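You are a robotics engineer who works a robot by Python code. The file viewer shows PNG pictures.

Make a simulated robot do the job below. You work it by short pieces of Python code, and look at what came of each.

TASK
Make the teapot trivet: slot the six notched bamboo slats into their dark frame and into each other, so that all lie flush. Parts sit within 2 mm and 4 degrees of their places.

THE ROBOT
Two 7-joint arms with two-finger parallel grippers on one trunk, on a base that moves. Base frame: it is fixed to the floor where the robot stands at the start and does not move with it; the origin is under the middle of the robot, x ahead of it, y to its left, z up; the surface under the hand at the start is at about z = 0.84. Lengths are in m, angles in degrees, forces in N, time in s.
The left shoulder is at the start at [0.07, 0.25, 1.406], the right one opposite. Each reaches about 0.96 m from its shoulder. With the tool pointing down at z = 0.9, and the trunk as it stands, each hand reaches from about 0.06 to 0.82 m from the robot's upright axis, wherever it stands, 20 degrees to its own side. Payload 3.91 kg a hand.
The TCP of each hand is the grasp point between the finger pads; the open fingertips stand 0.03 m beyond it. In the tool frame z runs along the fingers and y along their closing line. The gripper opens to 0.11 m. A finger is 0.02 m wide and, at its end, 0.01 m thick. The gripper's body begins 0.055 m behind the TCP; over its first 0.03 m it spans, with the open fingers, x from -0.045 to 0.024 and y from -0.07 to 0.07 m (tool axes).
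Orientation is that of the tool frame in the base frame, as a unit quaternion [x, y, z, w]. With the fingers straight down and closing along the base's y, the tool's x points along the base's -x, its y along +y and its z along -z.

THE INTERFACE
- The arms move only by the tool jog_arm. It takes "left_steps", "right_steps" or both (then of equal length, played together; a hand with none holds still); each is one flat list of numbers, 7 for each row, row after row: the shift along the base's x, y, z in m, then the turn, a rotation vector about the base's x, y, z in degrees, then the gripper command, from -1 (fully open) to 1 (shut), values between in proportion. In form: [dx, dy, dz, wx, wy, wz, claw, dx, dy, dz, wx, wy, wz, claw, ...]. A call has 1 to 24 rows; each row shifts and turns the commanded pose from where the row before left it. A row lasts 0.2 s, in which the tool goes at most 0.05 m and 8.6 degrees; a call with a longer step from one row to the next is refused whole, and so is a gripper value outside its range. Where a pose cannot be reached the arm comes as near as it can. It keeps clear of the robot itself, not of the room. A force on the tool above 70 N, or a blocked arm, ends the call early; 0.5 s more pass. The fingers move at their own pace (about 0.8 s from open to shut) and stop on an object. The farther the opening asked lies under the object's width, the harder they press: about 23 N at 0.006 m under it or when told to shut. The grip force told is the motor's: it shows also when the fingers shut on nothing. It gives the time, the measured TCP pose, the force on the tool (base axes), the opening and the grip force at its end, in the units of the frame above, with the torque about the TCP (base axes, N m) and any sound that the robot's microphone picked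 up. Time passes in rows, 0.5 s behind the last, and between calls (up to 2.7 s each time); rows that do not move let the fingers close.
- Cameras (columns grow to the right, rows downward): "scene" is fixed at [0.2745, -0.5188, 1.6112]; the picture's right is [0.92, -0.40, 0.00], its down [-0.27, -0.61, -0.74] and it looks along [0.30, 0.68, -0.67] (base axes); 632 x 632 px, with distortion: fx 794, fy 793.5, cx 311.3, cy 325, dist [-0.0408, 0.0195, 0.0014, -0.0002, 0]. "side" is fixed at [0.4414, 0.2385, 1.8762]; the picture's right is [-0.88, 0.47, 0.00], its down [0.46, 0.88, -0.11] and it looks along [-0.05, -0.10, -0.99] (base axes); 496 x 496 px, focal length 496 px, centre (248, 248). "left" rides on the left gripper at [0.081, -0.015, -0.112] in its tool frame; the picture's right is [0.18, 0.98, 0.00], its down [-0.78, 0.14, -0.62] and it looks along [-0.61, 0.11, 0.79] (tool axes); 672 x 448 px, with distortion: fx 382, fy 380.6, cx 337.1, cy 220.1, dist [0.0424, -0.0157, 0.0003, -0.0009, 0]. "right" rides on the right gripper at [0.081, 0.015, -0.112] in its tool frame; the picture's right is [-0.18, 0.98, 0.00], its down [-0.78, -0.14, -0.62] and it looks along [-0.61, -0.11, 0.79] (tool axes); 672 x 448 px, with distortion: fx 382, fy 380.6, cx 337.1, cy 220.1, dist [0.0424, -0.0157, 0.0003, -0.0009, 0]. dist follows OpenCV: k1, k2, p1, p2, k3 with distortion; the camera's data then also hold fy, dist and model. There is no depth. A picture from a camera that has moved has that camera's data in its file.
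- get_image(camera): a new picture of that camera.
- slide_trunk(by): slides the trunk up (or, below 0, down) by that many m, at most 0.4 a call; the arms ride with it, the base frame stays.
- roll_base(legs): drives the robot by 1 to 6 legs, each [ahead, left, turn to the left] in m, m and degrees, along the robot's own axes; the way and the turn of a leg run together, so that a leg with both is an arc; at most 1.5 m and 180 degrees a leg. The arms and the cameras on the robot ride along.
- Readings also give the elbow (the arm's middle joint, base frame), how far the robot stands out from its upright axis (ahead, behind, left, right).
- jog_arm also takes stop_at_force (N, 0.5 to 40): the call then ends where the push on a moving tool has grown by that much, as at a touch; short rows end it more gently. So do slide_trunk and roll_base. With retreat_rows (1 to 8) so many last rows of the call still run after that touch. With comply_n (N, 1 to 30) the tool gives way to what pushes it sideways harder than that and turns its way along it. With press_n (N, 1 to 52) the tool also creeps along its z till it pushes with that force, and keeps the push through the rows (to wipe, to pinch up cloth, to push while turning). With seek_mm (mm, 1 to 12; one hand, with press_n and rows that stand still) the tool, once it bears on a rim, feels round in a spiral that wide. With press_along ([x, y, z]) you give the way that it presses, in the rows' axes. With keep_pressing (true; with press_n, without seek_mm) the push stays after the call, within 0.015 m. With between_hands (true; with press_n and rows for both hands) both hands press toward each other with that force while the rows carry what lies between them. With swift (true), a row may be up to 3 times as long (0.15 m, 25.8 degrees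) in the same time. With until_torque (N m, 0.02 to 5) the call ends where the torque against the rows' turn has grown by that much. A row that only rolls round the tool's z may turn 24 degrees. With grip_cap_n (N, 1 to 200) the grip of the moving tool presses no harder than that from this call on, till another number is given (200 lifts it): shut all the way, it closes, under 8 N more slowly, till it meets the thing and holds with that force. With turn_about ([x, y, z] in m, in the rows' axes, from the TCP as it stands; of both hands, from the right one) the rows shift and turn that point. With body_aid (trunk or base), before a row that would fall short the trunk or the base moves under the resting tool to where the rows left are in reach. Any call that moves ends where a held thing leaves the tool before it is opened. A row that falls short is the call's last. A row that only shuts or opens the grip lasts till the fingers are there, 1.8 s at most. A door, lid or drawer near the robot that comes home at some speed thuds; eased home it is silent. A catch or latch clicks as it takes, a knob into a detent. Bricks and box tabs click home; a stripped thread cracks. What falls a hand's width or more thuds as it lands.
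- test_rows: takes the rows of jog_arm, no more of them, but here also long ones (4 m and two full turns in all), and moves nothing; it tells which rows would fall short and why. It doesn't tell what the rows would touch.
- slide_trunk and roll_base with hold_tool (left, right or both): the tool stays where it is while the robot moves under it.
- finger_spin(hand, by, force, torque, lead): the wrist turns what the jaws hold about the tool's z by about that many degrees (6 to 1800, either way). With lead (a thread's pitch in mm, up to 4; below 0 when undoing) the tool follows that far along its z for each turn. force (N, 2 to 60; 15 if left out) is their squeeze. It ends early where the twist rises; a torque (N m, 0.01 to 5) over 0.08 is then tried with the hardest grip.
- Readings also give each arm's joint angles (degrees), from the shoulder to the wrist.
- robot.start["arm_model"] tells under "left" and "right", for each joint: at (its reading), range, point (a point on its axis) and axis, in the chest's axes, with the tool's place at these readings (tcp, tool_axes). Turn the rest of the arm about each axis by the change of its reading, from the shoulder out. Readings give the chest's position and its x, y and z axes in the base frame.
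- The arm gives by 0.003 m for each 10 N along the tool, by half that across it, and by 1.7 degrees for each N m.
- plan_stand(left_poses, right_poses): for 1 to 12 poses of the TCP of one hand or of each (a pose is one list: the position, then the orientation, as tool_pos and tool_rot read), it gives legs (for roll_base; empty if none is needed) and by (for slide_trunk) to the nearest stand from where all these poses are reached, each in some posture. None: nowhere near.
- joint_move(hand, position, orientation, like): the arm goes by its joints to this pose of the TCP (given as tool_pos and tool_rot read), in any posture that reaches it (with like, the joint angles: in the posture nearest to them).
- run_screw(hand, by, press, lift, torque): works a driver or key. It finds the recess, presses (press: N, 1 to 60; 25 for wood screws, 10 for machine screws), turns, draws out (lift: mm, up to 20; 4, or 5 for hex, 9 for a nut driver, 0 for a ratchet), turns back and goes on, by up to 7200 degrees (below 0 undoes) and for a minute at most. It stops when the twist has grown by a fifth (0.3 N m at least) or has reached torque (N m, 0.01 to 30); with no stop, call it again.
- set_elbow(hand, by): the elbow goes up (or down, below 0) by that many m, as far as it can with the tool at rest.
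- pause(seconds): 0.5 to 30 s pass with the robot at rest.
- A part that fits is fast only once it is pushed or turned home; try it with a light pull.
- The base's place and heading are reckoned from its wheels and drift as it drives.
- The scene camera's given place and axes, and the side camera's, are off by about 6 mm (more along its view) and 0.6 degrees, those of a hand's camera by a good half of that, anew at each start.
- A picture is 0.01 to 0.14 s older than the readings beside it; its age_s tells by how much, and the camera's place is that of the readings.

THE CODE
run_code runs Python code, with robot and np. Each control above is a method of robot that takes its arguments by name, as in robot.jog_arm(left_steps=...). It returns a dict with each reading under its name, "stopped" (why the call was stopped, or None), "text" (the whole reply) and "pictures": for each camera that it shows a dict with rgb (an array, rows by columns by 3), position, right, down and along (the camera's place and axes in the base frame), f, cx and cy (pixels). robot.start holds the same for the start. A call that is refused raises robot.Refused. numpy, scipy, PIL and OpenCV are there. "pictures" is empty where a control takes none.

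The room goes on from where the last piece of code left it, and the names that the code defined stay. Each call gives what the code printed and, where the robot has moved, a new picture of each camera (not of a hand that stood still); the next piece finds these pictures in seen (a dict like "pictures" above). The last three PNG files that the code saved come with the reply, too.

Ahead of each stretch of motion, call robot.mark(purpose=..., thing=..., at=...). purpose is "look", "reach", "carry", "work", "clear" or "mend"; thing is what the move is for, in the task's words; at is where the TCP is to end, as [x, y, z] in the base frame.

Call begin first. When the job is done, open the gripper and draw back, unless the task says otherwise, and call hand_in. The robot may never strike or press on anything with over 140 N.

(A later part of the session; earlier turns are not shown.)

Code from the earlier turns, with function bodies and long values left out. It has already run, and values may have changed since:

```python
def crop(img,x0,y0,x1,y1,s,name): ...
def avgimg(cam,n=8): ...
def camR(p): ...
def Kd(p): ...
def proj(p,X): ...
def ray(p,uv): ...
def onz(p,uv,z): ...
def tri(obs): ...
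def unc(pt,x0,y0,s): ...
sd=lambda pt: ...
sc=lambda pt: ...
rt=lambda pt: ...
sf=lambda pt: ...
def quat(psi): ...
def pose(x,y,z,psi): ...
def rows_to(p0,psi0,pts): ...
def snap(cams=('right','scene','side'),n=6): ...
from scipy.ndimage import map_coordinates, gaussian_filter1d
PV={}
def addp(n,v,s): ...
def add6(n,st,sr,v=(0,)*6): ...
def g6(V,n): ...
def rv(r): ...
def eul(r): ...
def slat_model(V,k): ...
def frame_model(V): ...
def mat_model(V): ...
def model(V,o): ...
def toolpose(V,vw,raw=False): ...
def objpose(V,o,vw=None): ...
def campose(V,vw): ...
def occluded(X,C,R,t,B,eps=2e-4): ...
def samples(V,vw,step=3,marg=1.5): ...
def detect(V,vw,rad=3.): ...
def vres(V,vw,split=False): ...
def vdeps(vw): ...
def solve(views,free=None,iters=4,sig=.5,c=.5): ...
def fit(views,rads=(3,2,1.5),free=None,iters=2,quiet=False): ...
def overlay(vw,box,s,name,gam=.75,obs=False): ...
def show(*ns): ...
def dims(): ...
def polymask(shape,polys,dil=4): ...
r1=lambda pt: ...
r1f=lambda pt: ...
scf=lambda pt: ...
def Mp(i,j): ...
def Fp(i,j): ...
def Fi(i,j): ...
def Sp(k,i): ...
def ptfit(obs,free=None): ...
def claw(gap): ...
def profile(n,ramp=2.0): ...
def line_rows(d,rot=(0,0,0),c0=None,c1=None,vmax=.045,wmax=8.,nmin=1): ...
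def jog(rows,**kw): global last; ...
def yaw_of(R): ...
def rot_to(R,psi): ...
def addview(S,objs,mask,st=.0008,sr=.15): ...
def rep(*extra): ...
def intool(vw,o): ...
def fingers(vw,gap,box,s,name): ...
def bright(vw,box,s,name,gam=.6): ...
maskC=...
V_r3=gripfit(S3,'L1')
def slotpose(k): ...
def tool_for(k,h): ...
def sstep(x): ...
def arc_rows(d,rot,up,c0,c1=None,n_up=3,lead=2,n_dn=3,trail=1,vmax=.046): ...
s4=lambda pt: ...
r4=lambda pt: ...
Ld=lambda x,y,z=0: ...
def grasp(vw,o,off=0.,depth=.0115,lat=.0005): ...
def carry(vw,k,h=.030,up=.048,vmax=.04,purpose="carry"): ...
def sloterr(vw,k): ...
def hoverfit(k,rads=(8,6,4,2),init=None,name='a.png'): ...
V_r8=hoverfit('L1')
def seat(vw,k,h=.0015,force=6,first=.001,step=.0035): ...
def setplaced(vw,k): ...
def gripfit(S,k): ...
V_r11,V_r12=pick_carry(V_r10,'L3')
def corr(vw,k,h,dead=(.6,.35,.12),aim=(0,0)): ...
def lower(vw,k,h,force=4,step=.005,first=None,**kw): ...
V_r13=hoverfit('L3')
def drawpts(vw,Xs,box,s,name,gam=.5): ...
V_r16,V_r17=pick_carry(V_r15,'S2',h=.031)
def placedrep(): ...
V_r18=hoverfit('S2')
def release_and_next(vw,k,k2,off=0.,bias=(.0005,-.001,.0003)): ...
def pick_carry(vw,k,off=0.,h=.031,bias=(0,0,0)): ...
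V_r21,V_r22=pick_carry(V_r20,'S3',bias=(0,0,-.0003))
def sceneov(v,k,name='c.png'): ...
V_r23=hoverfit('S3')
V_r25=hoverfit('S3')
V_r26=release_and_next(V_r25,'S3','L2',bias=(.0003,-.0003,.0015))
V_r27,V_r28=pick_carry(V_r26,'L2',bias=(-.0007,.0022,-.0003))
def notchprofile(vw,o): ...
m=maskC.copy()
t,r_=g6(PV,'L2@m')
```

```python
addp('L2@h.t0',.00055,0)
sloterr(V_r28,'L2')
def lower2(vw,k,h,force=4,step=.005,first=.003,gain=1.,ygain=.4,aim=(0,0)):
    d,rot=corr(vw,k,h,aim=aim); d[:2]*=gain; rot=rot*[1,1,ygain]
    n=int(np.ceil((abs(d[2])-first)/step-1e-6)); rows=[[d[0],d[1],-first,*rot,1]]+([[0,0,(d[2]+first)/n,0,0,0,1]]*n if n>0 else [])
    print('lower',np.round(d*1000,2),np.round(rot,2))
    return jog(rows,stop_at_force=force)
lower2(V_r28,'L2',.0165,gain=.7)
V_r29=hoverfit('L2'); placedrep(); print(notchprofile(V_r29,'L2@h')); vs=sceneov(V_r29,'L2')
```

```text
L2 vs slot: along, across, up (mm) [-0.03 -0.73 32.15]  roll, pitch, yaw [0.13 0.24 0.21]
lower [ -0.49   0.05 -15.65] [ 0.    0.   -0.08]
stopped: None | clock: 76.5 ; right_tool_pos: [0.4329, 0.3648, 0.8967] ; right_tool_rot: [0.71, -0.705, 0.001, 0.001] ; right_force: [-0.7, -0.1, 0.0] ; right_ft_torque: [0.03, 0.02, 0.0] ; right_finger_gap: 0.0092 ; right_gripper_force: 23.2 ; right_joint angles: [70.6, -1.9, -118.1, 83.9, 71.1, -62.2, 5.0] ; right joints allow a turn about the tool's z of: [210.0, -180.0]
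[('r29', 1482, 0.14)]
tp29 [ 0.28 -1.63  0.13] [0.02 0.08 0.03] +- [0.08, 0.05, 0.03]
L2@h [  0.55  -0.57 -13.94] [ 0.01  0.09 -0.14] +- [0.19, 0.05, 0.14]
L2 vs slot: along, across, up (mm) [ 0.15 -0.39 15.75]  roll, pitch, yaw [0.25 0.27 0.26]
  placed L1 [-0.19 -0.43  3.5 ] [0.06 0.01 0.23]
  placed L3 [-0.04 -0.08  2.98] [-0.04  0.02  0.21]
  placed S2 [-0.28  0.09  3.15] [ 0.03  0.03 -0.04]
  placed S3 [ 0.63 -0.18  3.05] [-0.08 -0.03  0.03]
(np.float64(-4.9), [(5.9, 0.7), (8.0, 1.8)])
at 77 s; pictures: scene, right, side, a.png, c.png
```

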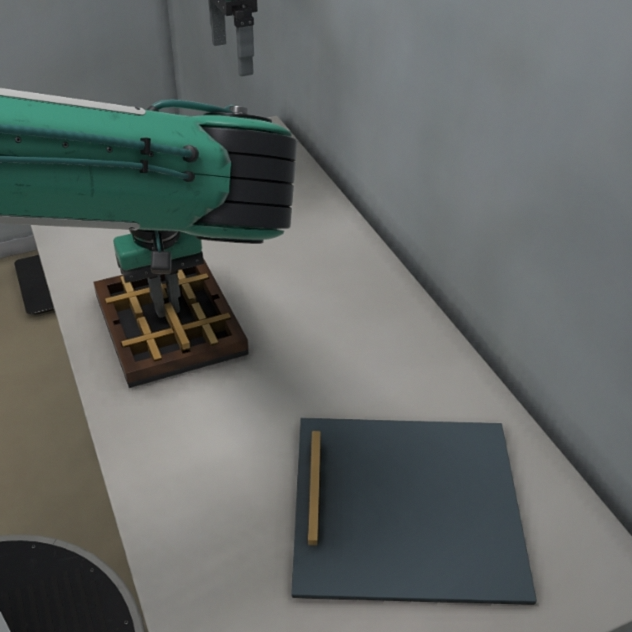

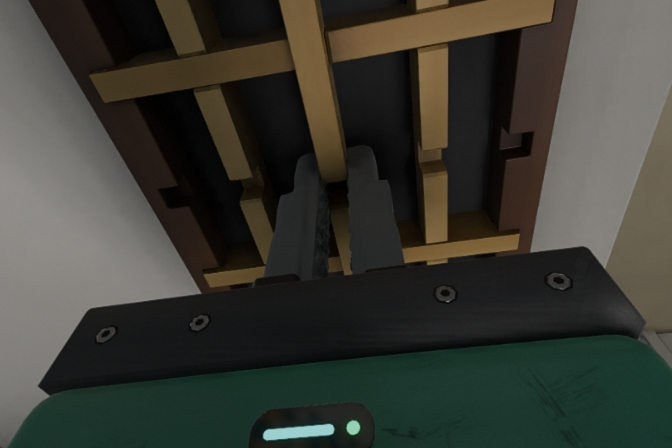

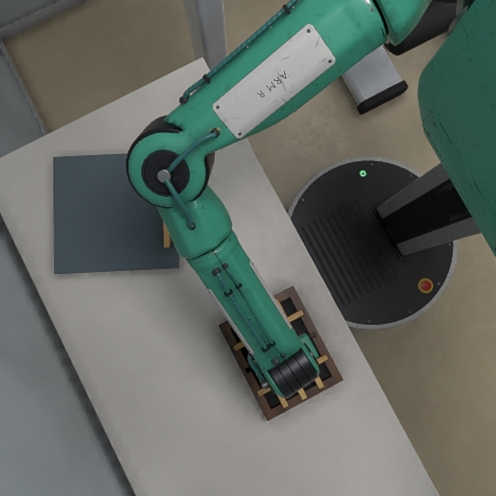

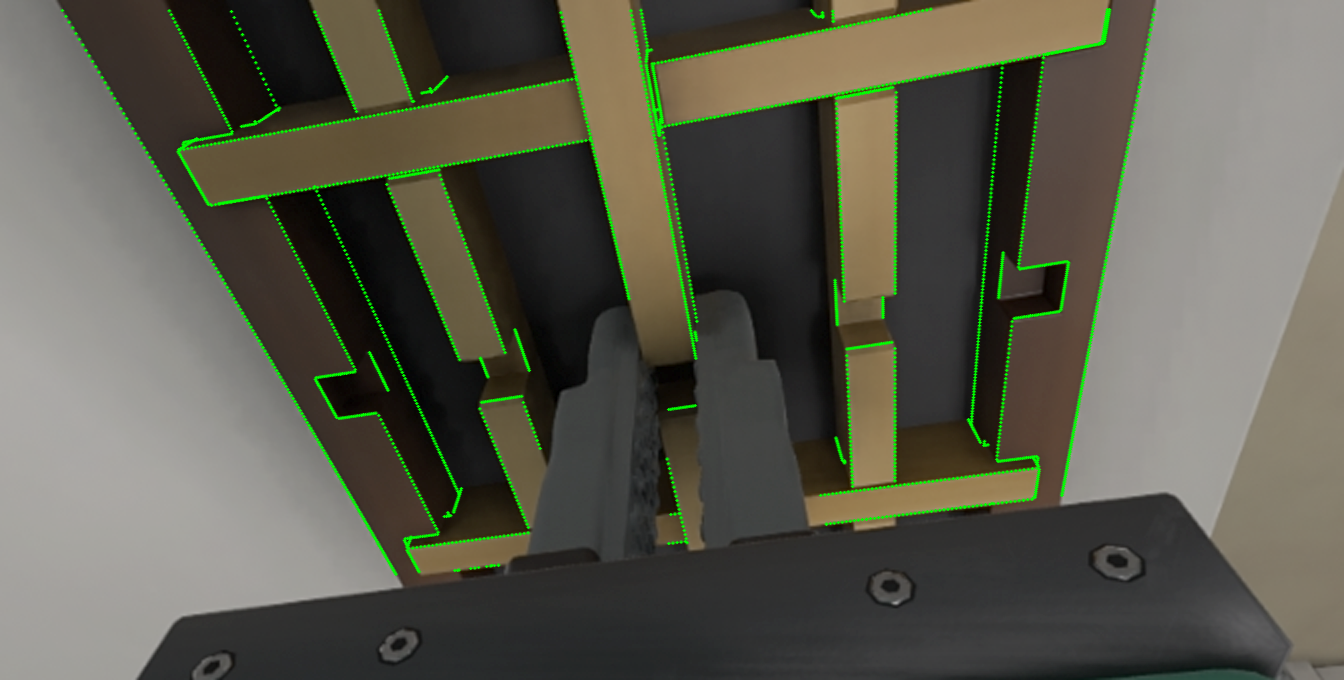

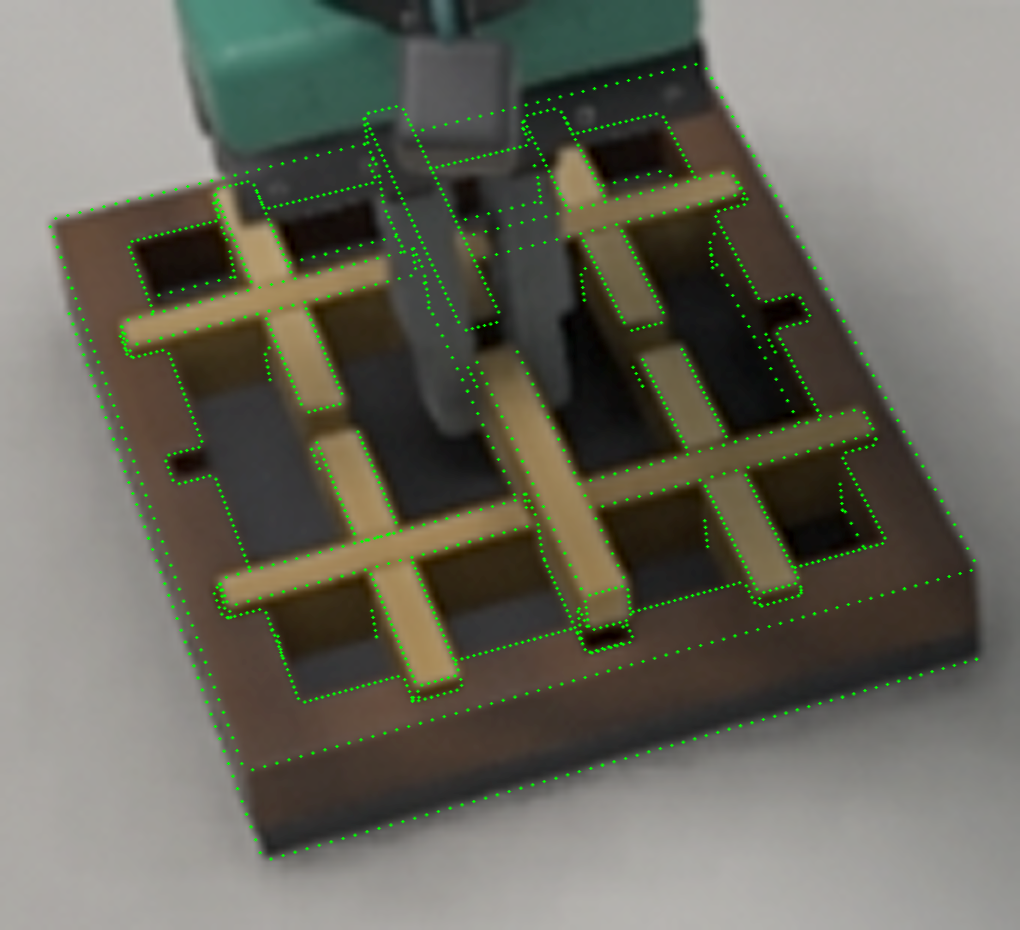

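```python
lower2(V_r29,'L2',.001,force=5,step=.003,first=.001,gain=.75,ygain=.5)
V_r30=hoverfit('L2'); placedrep(); print(notchprofile(V_r30,'L2@h'))
crop(V_r30['S']['scene']['rgb'],85,245,255,400,6,'b.png')
```

```text
lower [ -0.26  -0.07 -14.75] [ 0.    0.   -0.13]
stopped: stopped in row 6 (right hand): the force on the tool changed by as much as was asked; the commanded pose now lies on the row's line, as far along as the tool got | clock: 78.5 ; right_tool_pos: [0.4309, 0.3646, 0.8849] ; right_tool_rot: [0.709, -0.705, 0.001, 0.001] ; right_force: [0.4, -0.2, 0.4] ; right_ft_torque: [0.02, -0.04, -0.05] ; right_finger_gap: 0.0092 ; right_gripper_force: 23.0 ; right_joint angles: [69.3, -2.3, -118.5, 82.3, 70.4, -61.5, 4.6] ; right joints allow a turn about the tool's z of: [210.0, -180.0] ; stopped in row 6 (right hand): the force on the tool changed by as much as was asked; the commanded pose now lies on the row's line, as far along as the tool got
[('r30', 1378, 0.14)]
tp30 [ 1.41 -3.48  0.48] [-0.01  0.18 -0.03] +- [0.06, 0.05, 0.03]
L2@h [  0.55  -0.59 -13.95] [ 0.    0.09 -0.21] +- [0.19, 0.04, 0.14]
L2 vs slot: along, across, up (mm) [-0.26 -0.22  3.45]  roll, pitch, yaw [0.35 0.18 0.12]
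  placed L1 [-0.63 -0.55  3.52] [ 0.24 -0.    0.28]
  placed L3 [-0.68 -0.13  3.15] [0.01 0.01 0.2 ]
  placed S2 [ 0.52 -0.    3.42] [0.   0.   0.16]
  placed S3 [ 0.36 -0.14  3.03] [ 0.01 -0.    0.06]
(np.float64(-5.0), [(-0.6, 0.5), (5.9, 0.7), (8.0, 1.8), (8.9, 0.5)])
at 78 s; pictures: scene, right, side, a.png, b.png
```

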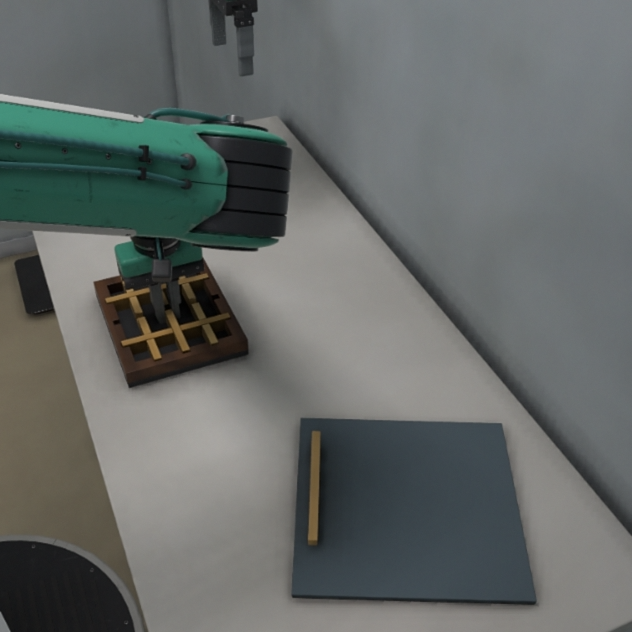

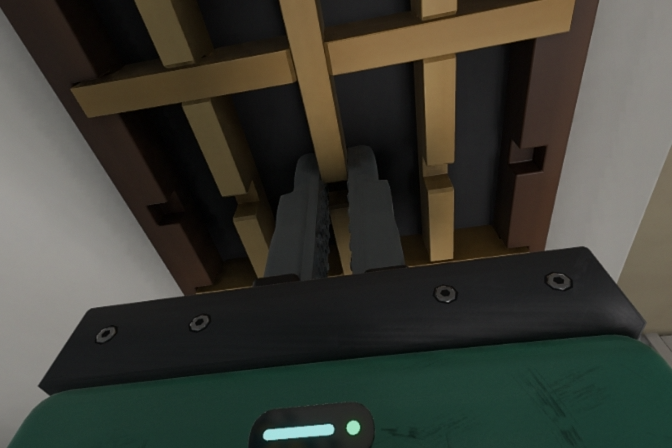

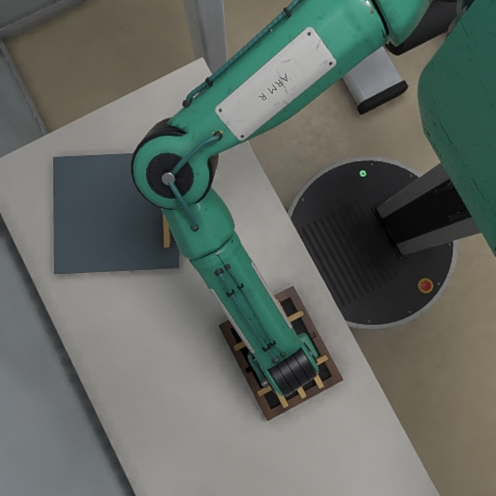

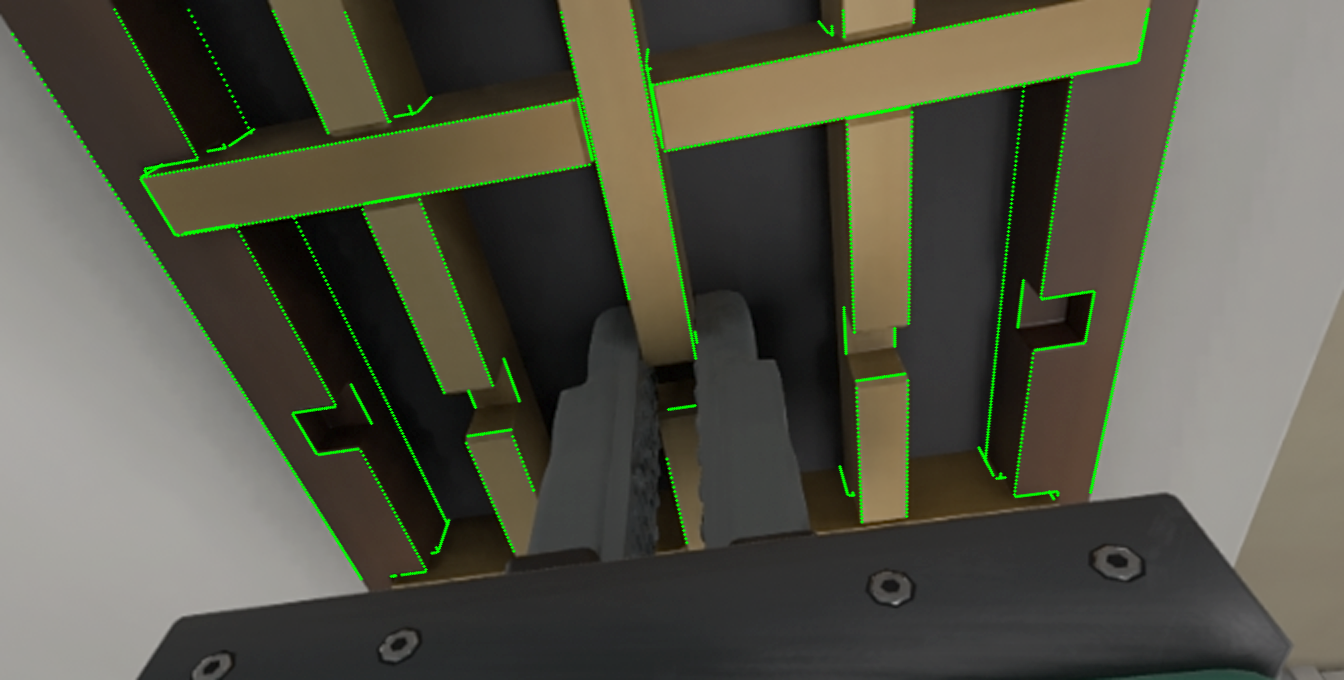

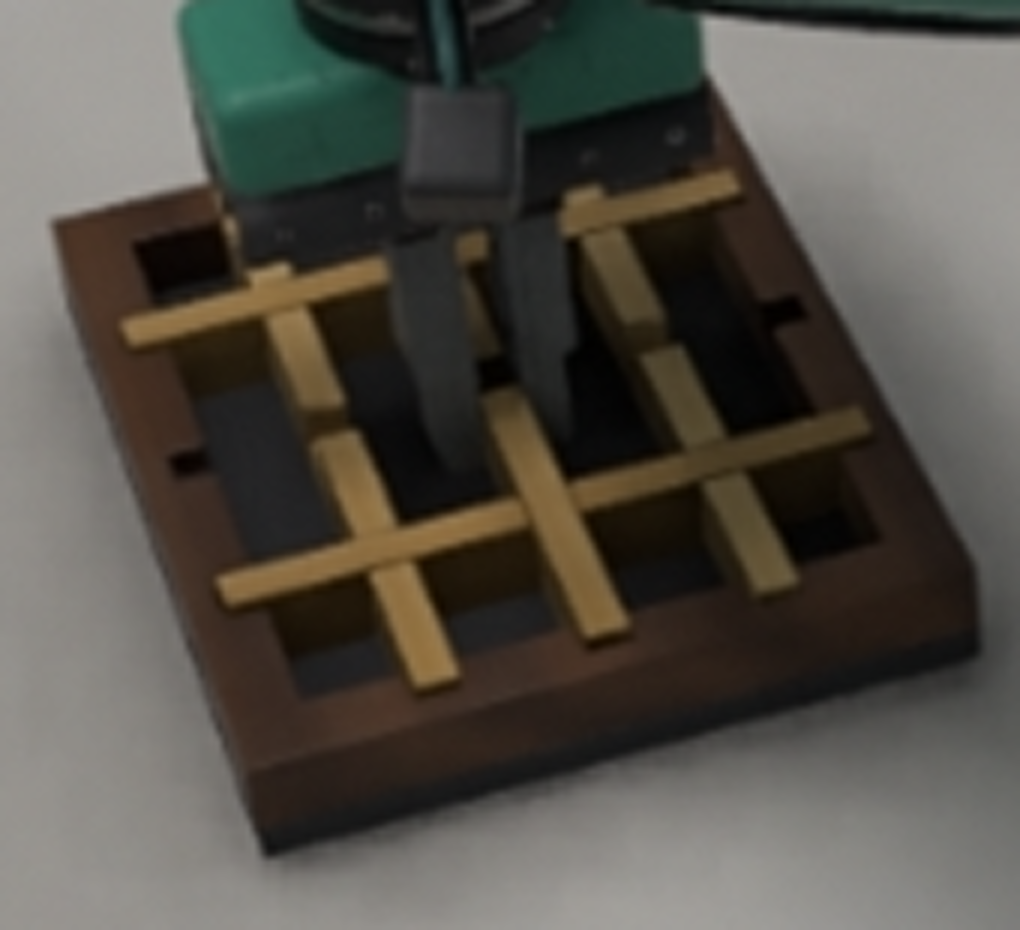

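```python
vs=dict(name='s',cam='scene',pic=V_r23['S']['scene'],hand=V_r23['hand'],tp=V_r23['tp'],objs=[])
Rt,t=toolpose(PV,V_r23)
def fl(y,z0,z1): return np.array([[x,y,z] for x in (-.01,.01) for z in np.linspace(z0,z1,10)])@Rt.T+t
drawpts(vs,[(fl(-.0147,.012,.03),(0,255,0)),(fl(-.0197,-.02,.012),(255,255,0)),(fl(-.0047,-.02,.03),(255,0,0))],(155,290,205,350),14,'c.png')
V_r31=release_and_next(V_r30,'L2','S1',off=-.020,bias=(.0008,-.002,.0005))
```

```text
every row is in reach 13
stopped: None | clock: 79.0 ; right_tool_pos: [0.4314, 0.365, 0.885] ; right_tool_rot: [0.709, -0.705, 0.001, 0.002] ; right_force: [-0.5, -0.1, -1.1] ; right_mean force: [0.07, -0.42, 0.1] ; right_ft_torque: [0.0, 0.0, 0.02] ; right_finger_gap: 0.0226 ; right_gripper_force: 0.1 ; right_joint angles: [69.3, -2.3, -118.5, 82.2, 70.6, -61.5, 4.4] ; right joints allow a turn about the tool's z of: [210.0, -180.0]
stopped: None | clock: 82.6 ; right_tool_pos: [0.4972, -0.0183, 0.9194] ; right_tool_rot: [-0.538, 0.843, -0.001, 0.003] ; right_force: [-0.4, -0.4, -0.2] ; right_ft_torque: [0.01, 0.0, -0.02] ; right_finger_gap: 0.0285 ; right_gripper_force: 0.0 ; right_joint angles: [79.4, 46.2, -123.7, 101.3, 70.6, -51.5, -0.9] ; right joints allow a turn about the tool's z of: [180.0, -170.0]
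[('r31', 391, 0.24)]
tp31 [-0.52 -0.51 -0.74] [-0.07 -0.23 -0.02] +- [0.04, 0.12, 0.27]
(array([ 0.0212, -0.0013, -0.0512]), array([0.0072, 0.0047, 0.0015]))
at 83 s; pictures: scene, right, side, c.png, a.png, b.png
```

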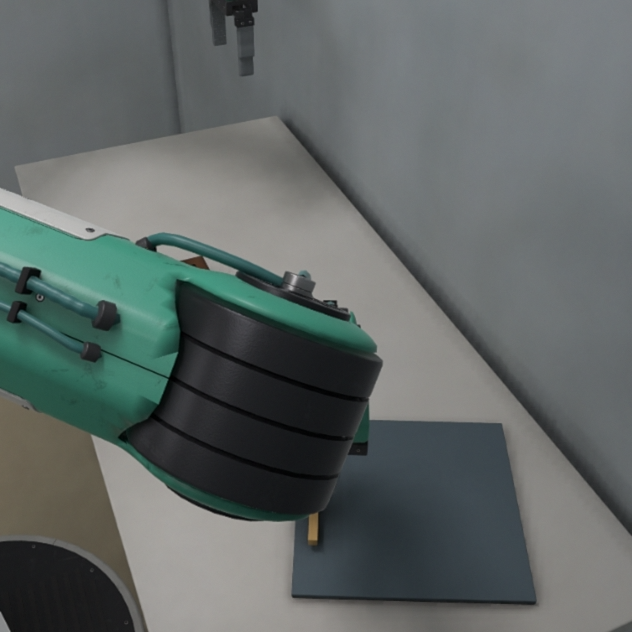

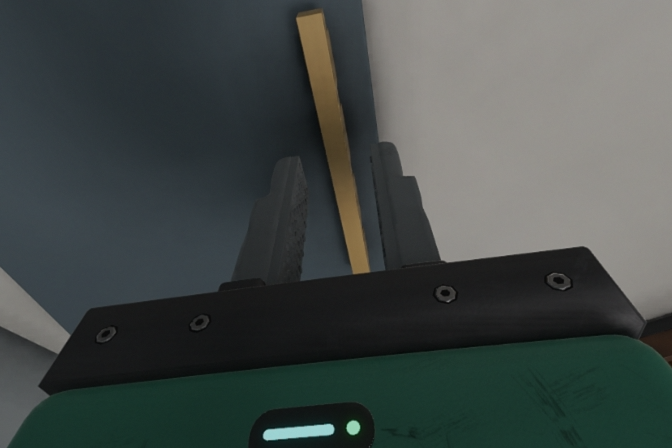

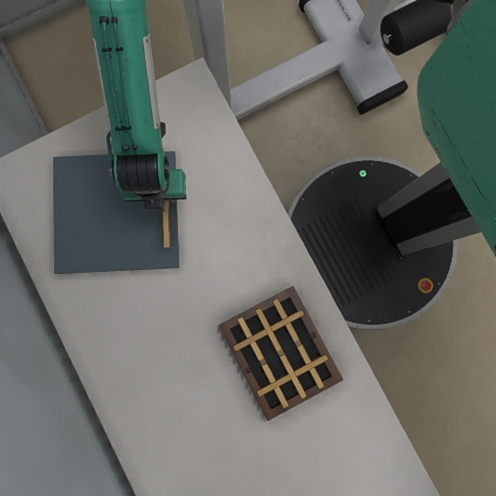

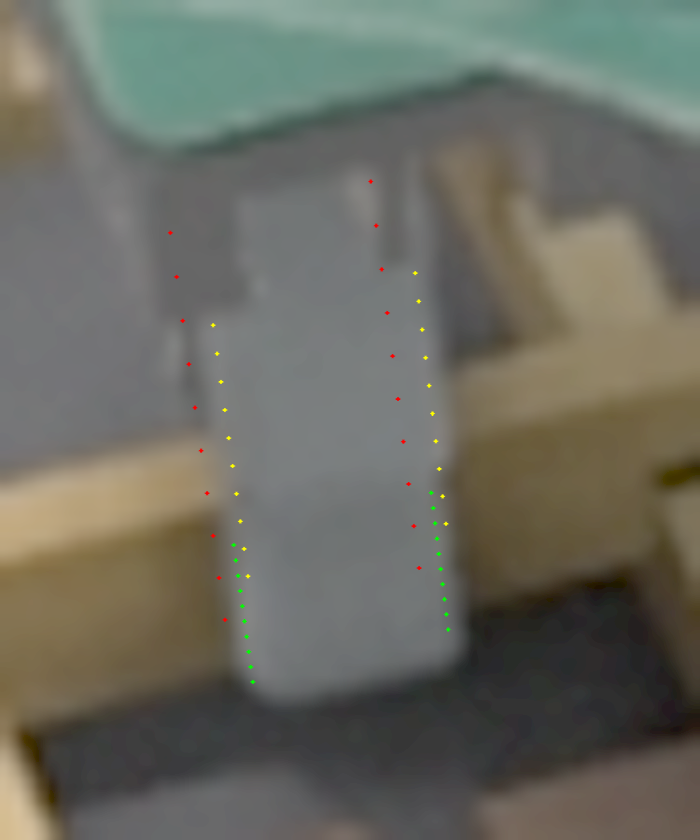

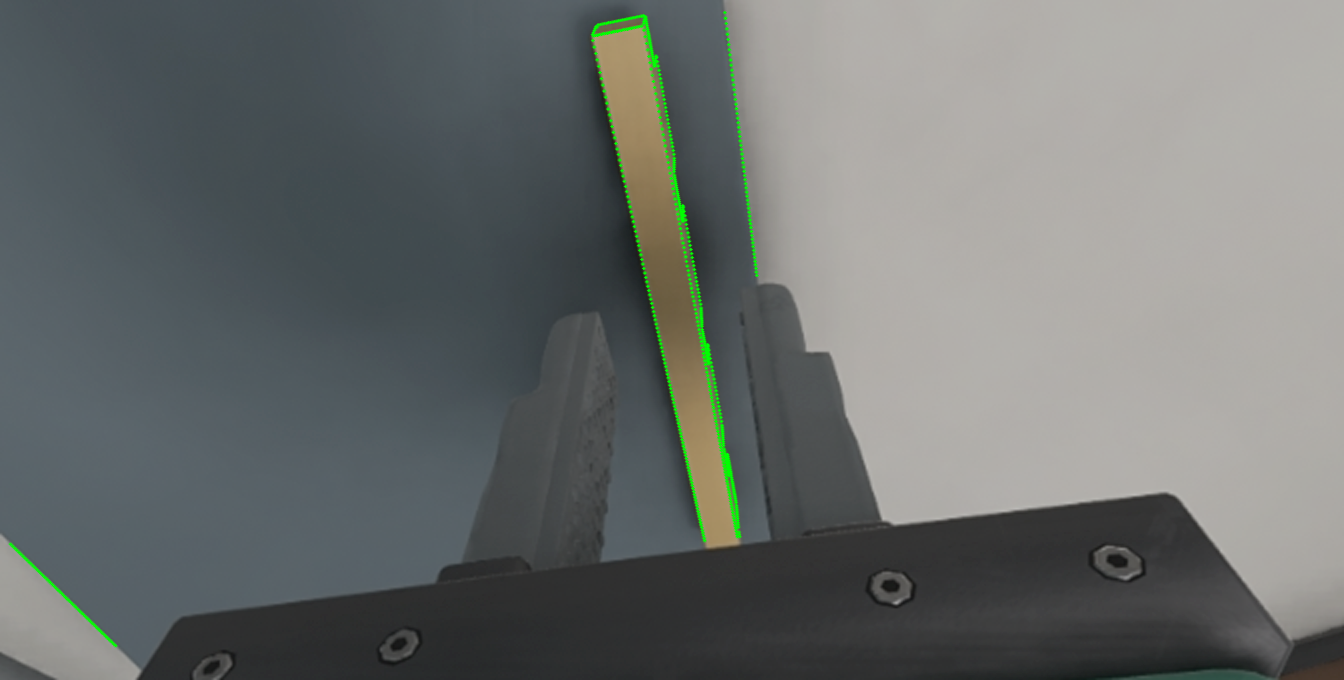

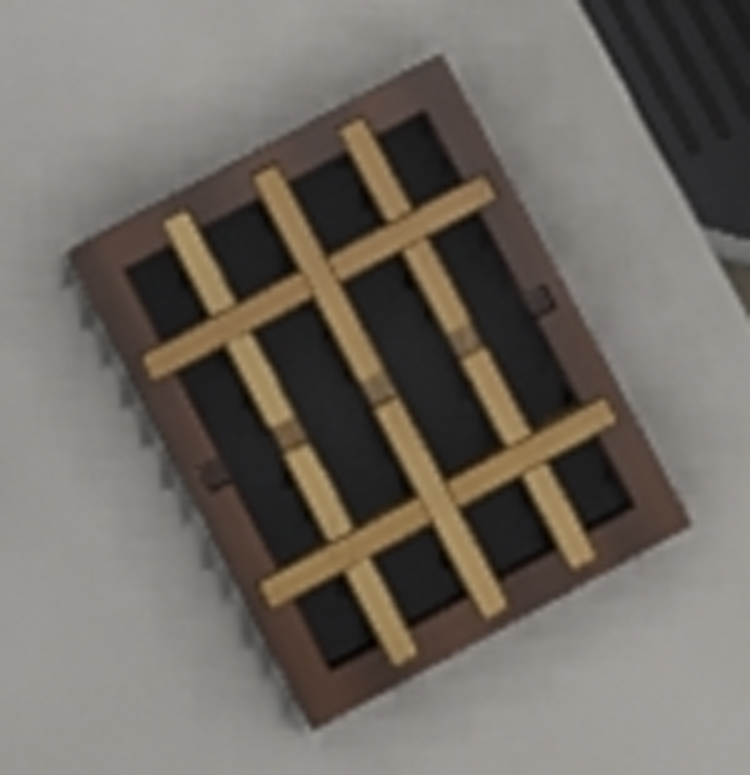

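```python
V_r32,V_r33=pick_carry(V_r31,'S1',off=-.020,h=.032,bias=(-.0002,.0003,-.0005))
placedrep()
if V_r33: vs=sceneov(V_r33,'S1'); overlay(vs,(95,265,245,345),8,'c.png')
```

```text
grasp delta [  1.7   0.8 -37.3] [-0.07  0.48  0.08]
stopped: None | clock: 84.3 ; right_tool_pos: [0.4993, -0.017, 0.8819] ; right_tool_rot: [-0.539, 0.842, -0.002, -0.003] ; right_force: [1.3, 0.8, 0.6] ; right_mean force: [0.07, -0.01, -0.03] ; right_ft_torque: [0.02, -0.01, 0.0] ; right_finger_gap: 0.0091 ; right_gripper_force: 23.3 ; right_joint angles: [75.2, 43.4, -123.4, 96.1, 69.9, -49.3, -1.4] ; right joints allow a turn about the tool's z of: [180.0, -170.0]
[('r32', 254, 0.11)]
tp32 [-1.05  0.88  0.63] [ 0.01 -0.08 -0.02] +- [0.21, 0.44, 0.44]
S1@m [508.14  -0.47   0.  ] [ 0.    0.   65.24] +- [0.24, 0.28, 0.0]
S1@g@m [508.67  -0.76   0.  ] [ 0.    0.   65.42] +- [0.24, 0.43, 0.0]
S1@h [ 19.52  -0.44 -14.27] [ 0.   -0.43  0.23] +- [0.0, 0.0, 0.0]
every row is in reach 16 [0.4143 0.3639 0.9142] [  0.0465   0.0299 -65.3134]
stopped: None | clock: 88.7 ; right_tool_pos: [0.4154, 0.3636, 0.9134] ; right_tool_rot: [0.001, 1.0, 0.002, -0.002] ; right_force: [0.4, 0.1, -0.8] ; right_ft_torque: [0.0, 0.0, 0.01] ; right_finger_gap: 0.0091 ; right_gripper_force: 23.0 ; right_joint angles: [63.4, 2.2, -107.6, 88.3, 62.7, -72.3, 94.7] ; right joints allow a turn about the tool's z of: [120.0, -270.0]
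[('r33', 1872, 0.14)]
tp33 [-0.08 -1.1   0.07] [0.06 0.12 0.05] +- [0.04, 0.11, 0.03]
S1@h [ 19.52  -0.54 -14.28] [ 0.01 -0.44  0.13] +- [0.05, 0.06, 0.15]
S1 vs slot: along, across, up (mm) [ 1.46  0.34 31.91]  roll, pitch, yaw [ 0.2  -0.05 -0.08]
  placed L1 [-0.03 -0.41  3.26] [-0.08 -0.02  0.17]
  placed L3 [0.02 0.13 3.22] [-0.13  0.    0.16]
  placed S2 [1.48 0.14 3.56] [-0.02 -0.01  0.15]
  placed S3 [0.53 0.07 2.9 ] [0.05 0.   0.14]
  placed L2 [0.55 0.05 3.24] [-0.05 -0.02  0.1 ]
at 89 s; pictures: scene, right, side, b.png, a.png, c.png
```

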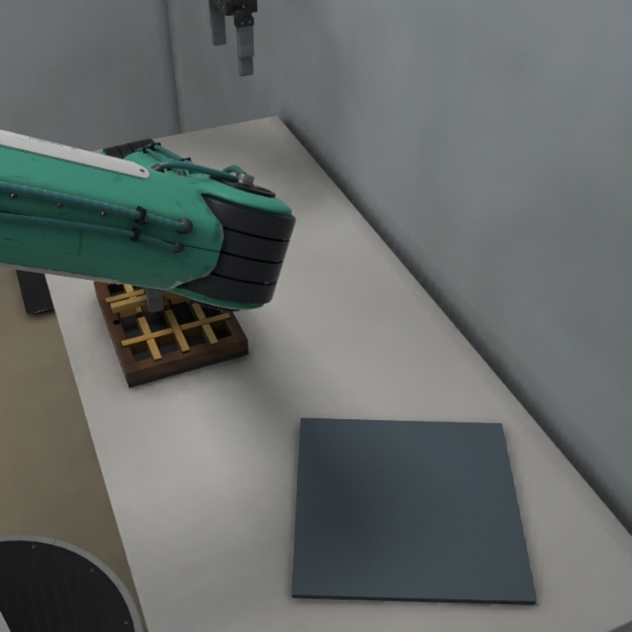

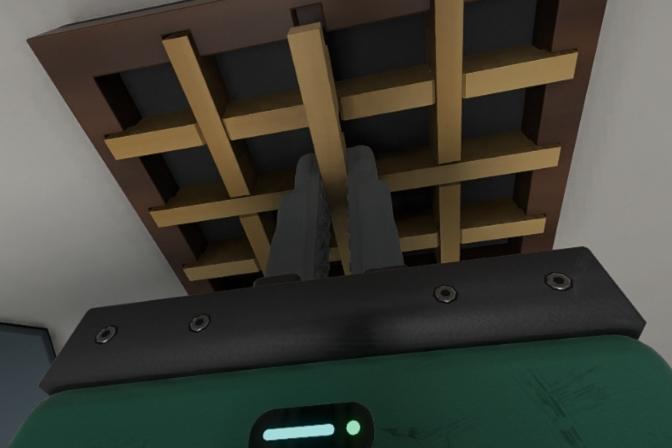

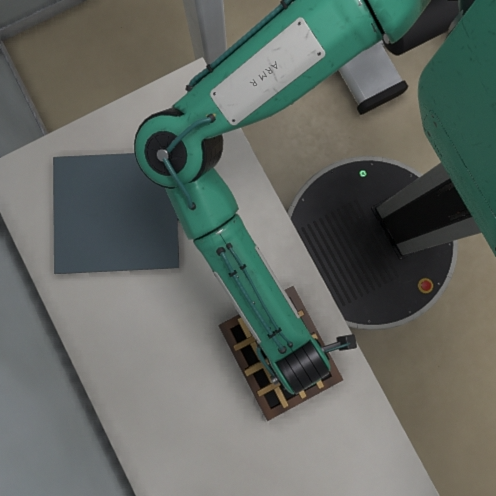

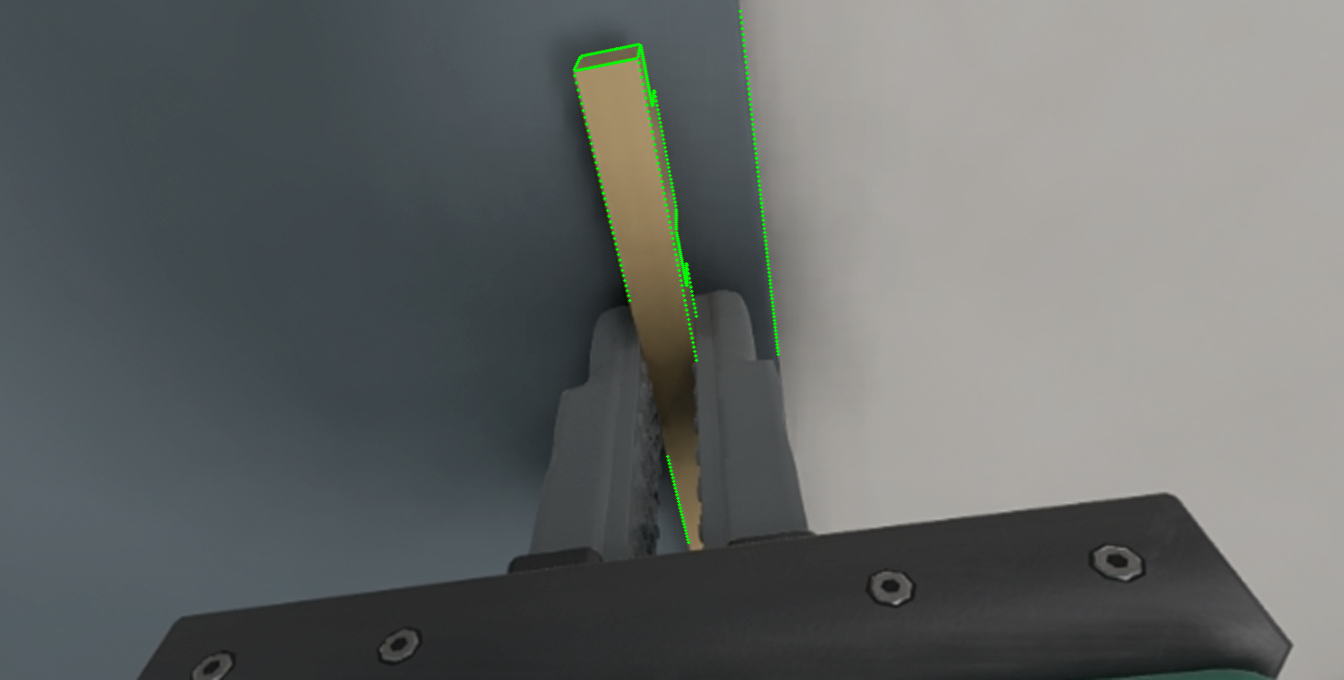

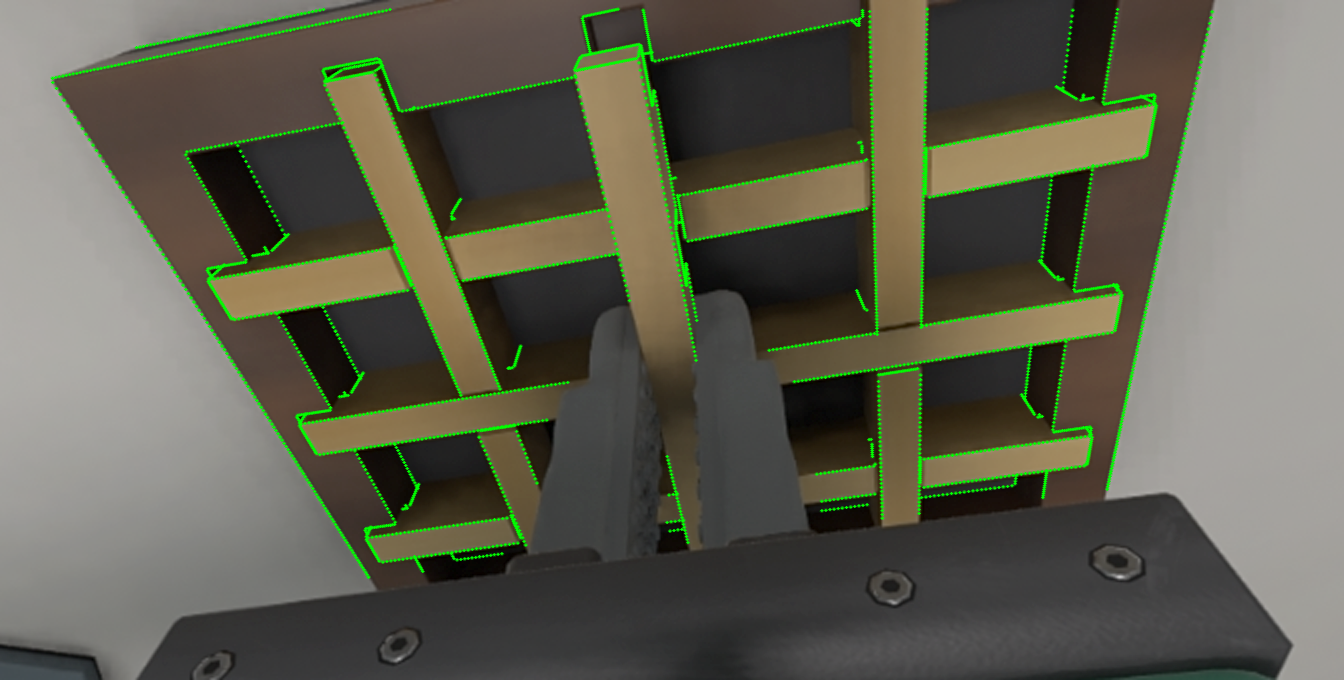

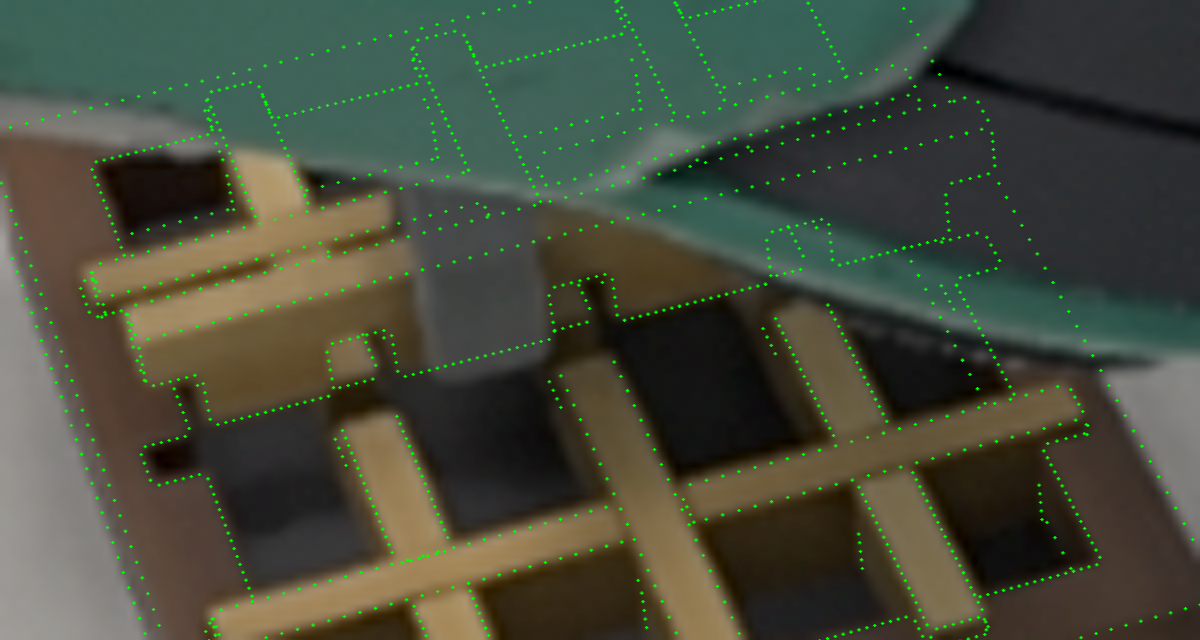

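```python
lower2(V_r33,'S1',.0168,gain=.85,aim=(0,.0001))
V_r34=hoverfit('S1'); placedrep(); vs=sceneov(V_r34,'S1'); overlay(vs,(95,265,245,345),8,'c.png')
```

```text
lower [ -1.25  -0.23 -15.11] [0. 0. 0.]
stopped: None | clock: 90.0 ; right_tool_pos: [0.4123, 0.3639, 0.8982] ; right_tool_rot: [0.001, 1.0, 0.001, -0.002] ; right_force: [0.2, -1.0, -0.4] ; right_ft_torque: [0.02, -0.03, 0.02] ; right_finger_gap: 0.0091 ; right_gripper_force: 22.8 ; right_joint angles: [62.0, 1.9, -108.2, 86.7, 61.6, -71.3, 94.3] ; right joints allow a turn about the tool's z of: [120.0, -270.0]
[('r34', 1878, 0.13)]
tp34 [-1.12 -1.08  1.39] [ 0.02  0.14 -0.03] +- [0.03, 0.08, 0.03]
S1@h [ 19.5   -0.55 -14.28] [ 0.   -0.45  0.1 ] +- [0.05, 0.06, 0.15]
S1 vs slot: along, across, up (mm) [-0.63  0.03 16.47]  roll, pitch, yaw [ 0.2  -0.01 -0.13]
  placed L1 [0.14 0.02 3.28] [-0.12 -0.06 -0.02]
  placed L3 [0.21 0.27 2.9 ] [-0.   -0.01 -0.04]
  placed S2 [1.68 0.14 3.41] [-0.09 -0.02  0.14]
  placed S3 [0.35 0.06 2.9 ] [0.04 0.   0.1 ]
  placed L2 [0.13 0.04 3.21] [-0.06 -0.02  0.04]
at 90 s; pictures: scene, right, side, a.png, c.png
```

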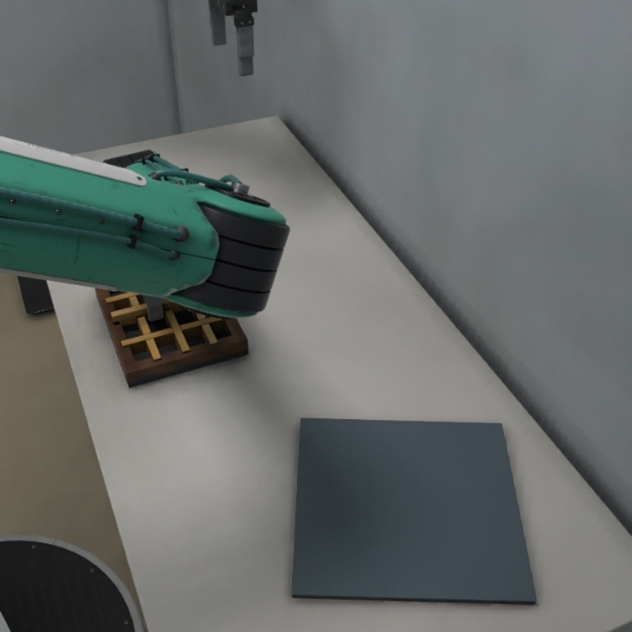

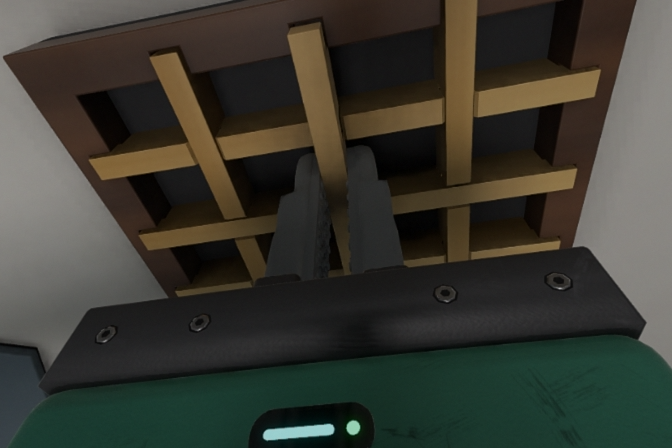

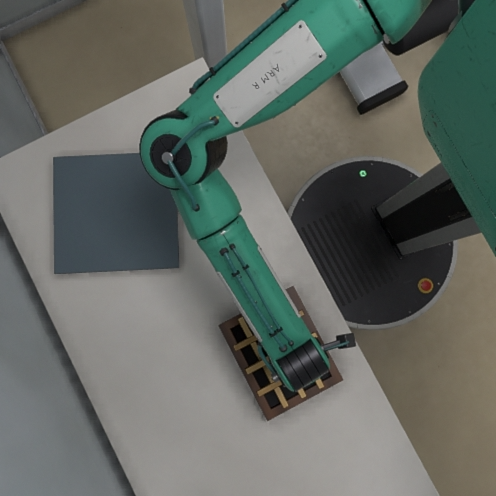

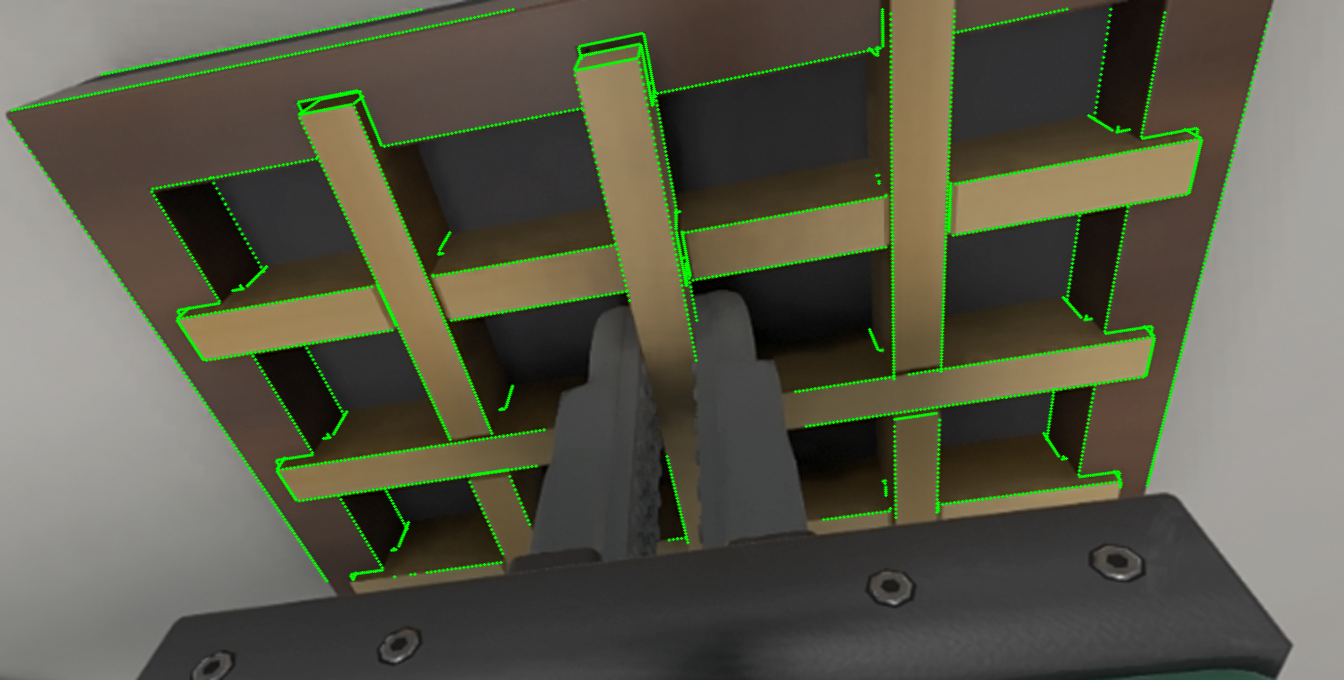

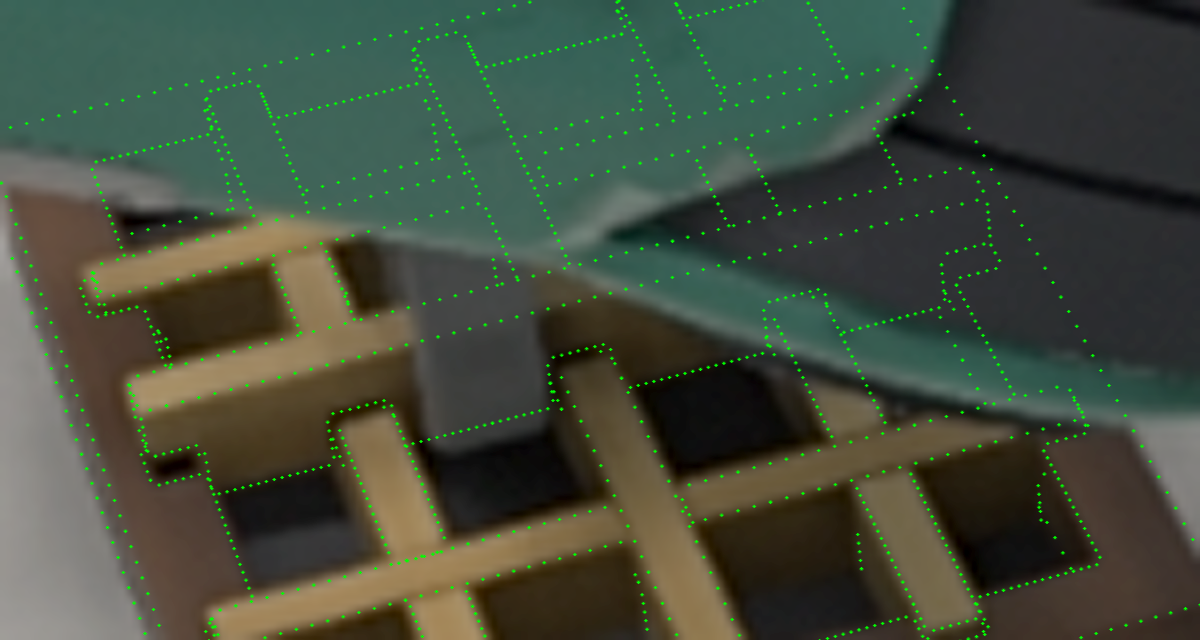

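```python
lower2(V_r34,'S1',.001,force=5,step=.003,first=.001,gain=.65,ygain=.5)
V_r35=hoverfit('S1'); placedrep(); vs=sceneov(V_r35,'S1'); overlay(vs,(95,265,245,345),8,'c.png')
```

```text
lower [  0.41  -0.07 -15.47] [0.   0.   0.06]
stopped: None | clock: 91.5 ; right_tool_pos: [0.4128, 0.3646, 0.8857] ; right_tool_rot: [0.0, 1.0, 0.001, -0.004] ; right_force: [-0.1, -1.8, 4.6] ; right_ft_torque: [-0.05, 0.06, -0.01] ; right_finger_gap: 0.0091 ; right_gripper_force: 22.4 ; right_joint angles: [60.8, 1.5, -108.6, 84.8, 61.0, -70.4, 93.3] ; right joints allow a turn about the tool's z of: [120.0, -270.0]
[('r35', 1786, 0.14)]
tp35 [-0.36 -1.55  1.11] [0.08 0.2  0.02] +- [0.02, 0.06, 0.03]
S1@h [ 19.44  -0.55 -14.28] [ 0.   -0.45  0.08] +- [0.06, 0.06, 0.15]
S1 vs slot: along, across, up (mm) [-0.11  0.07  3.39]  roll, pitch, yaw [ 0.24  0.04 -0.02]
  placed L1 [0.11 0.   3.28] [-0.16 -0.02 -0.06]
  placed L3 [0.04 0.02 2.94] [0.   0.   0.13]
  placed S2 [ 1.58 -0.08  3.72] [-0.02 -0.    0.15]
  placed S3 [ 0.34 -0.07  2.87] [ 0.06 -0.    0.14]
  placed L2 [0.06 0.14 3.21] [-0.08 -0.02 -0.04]
at 92 s; pictures: scene, right, side, a.png, c.png
```

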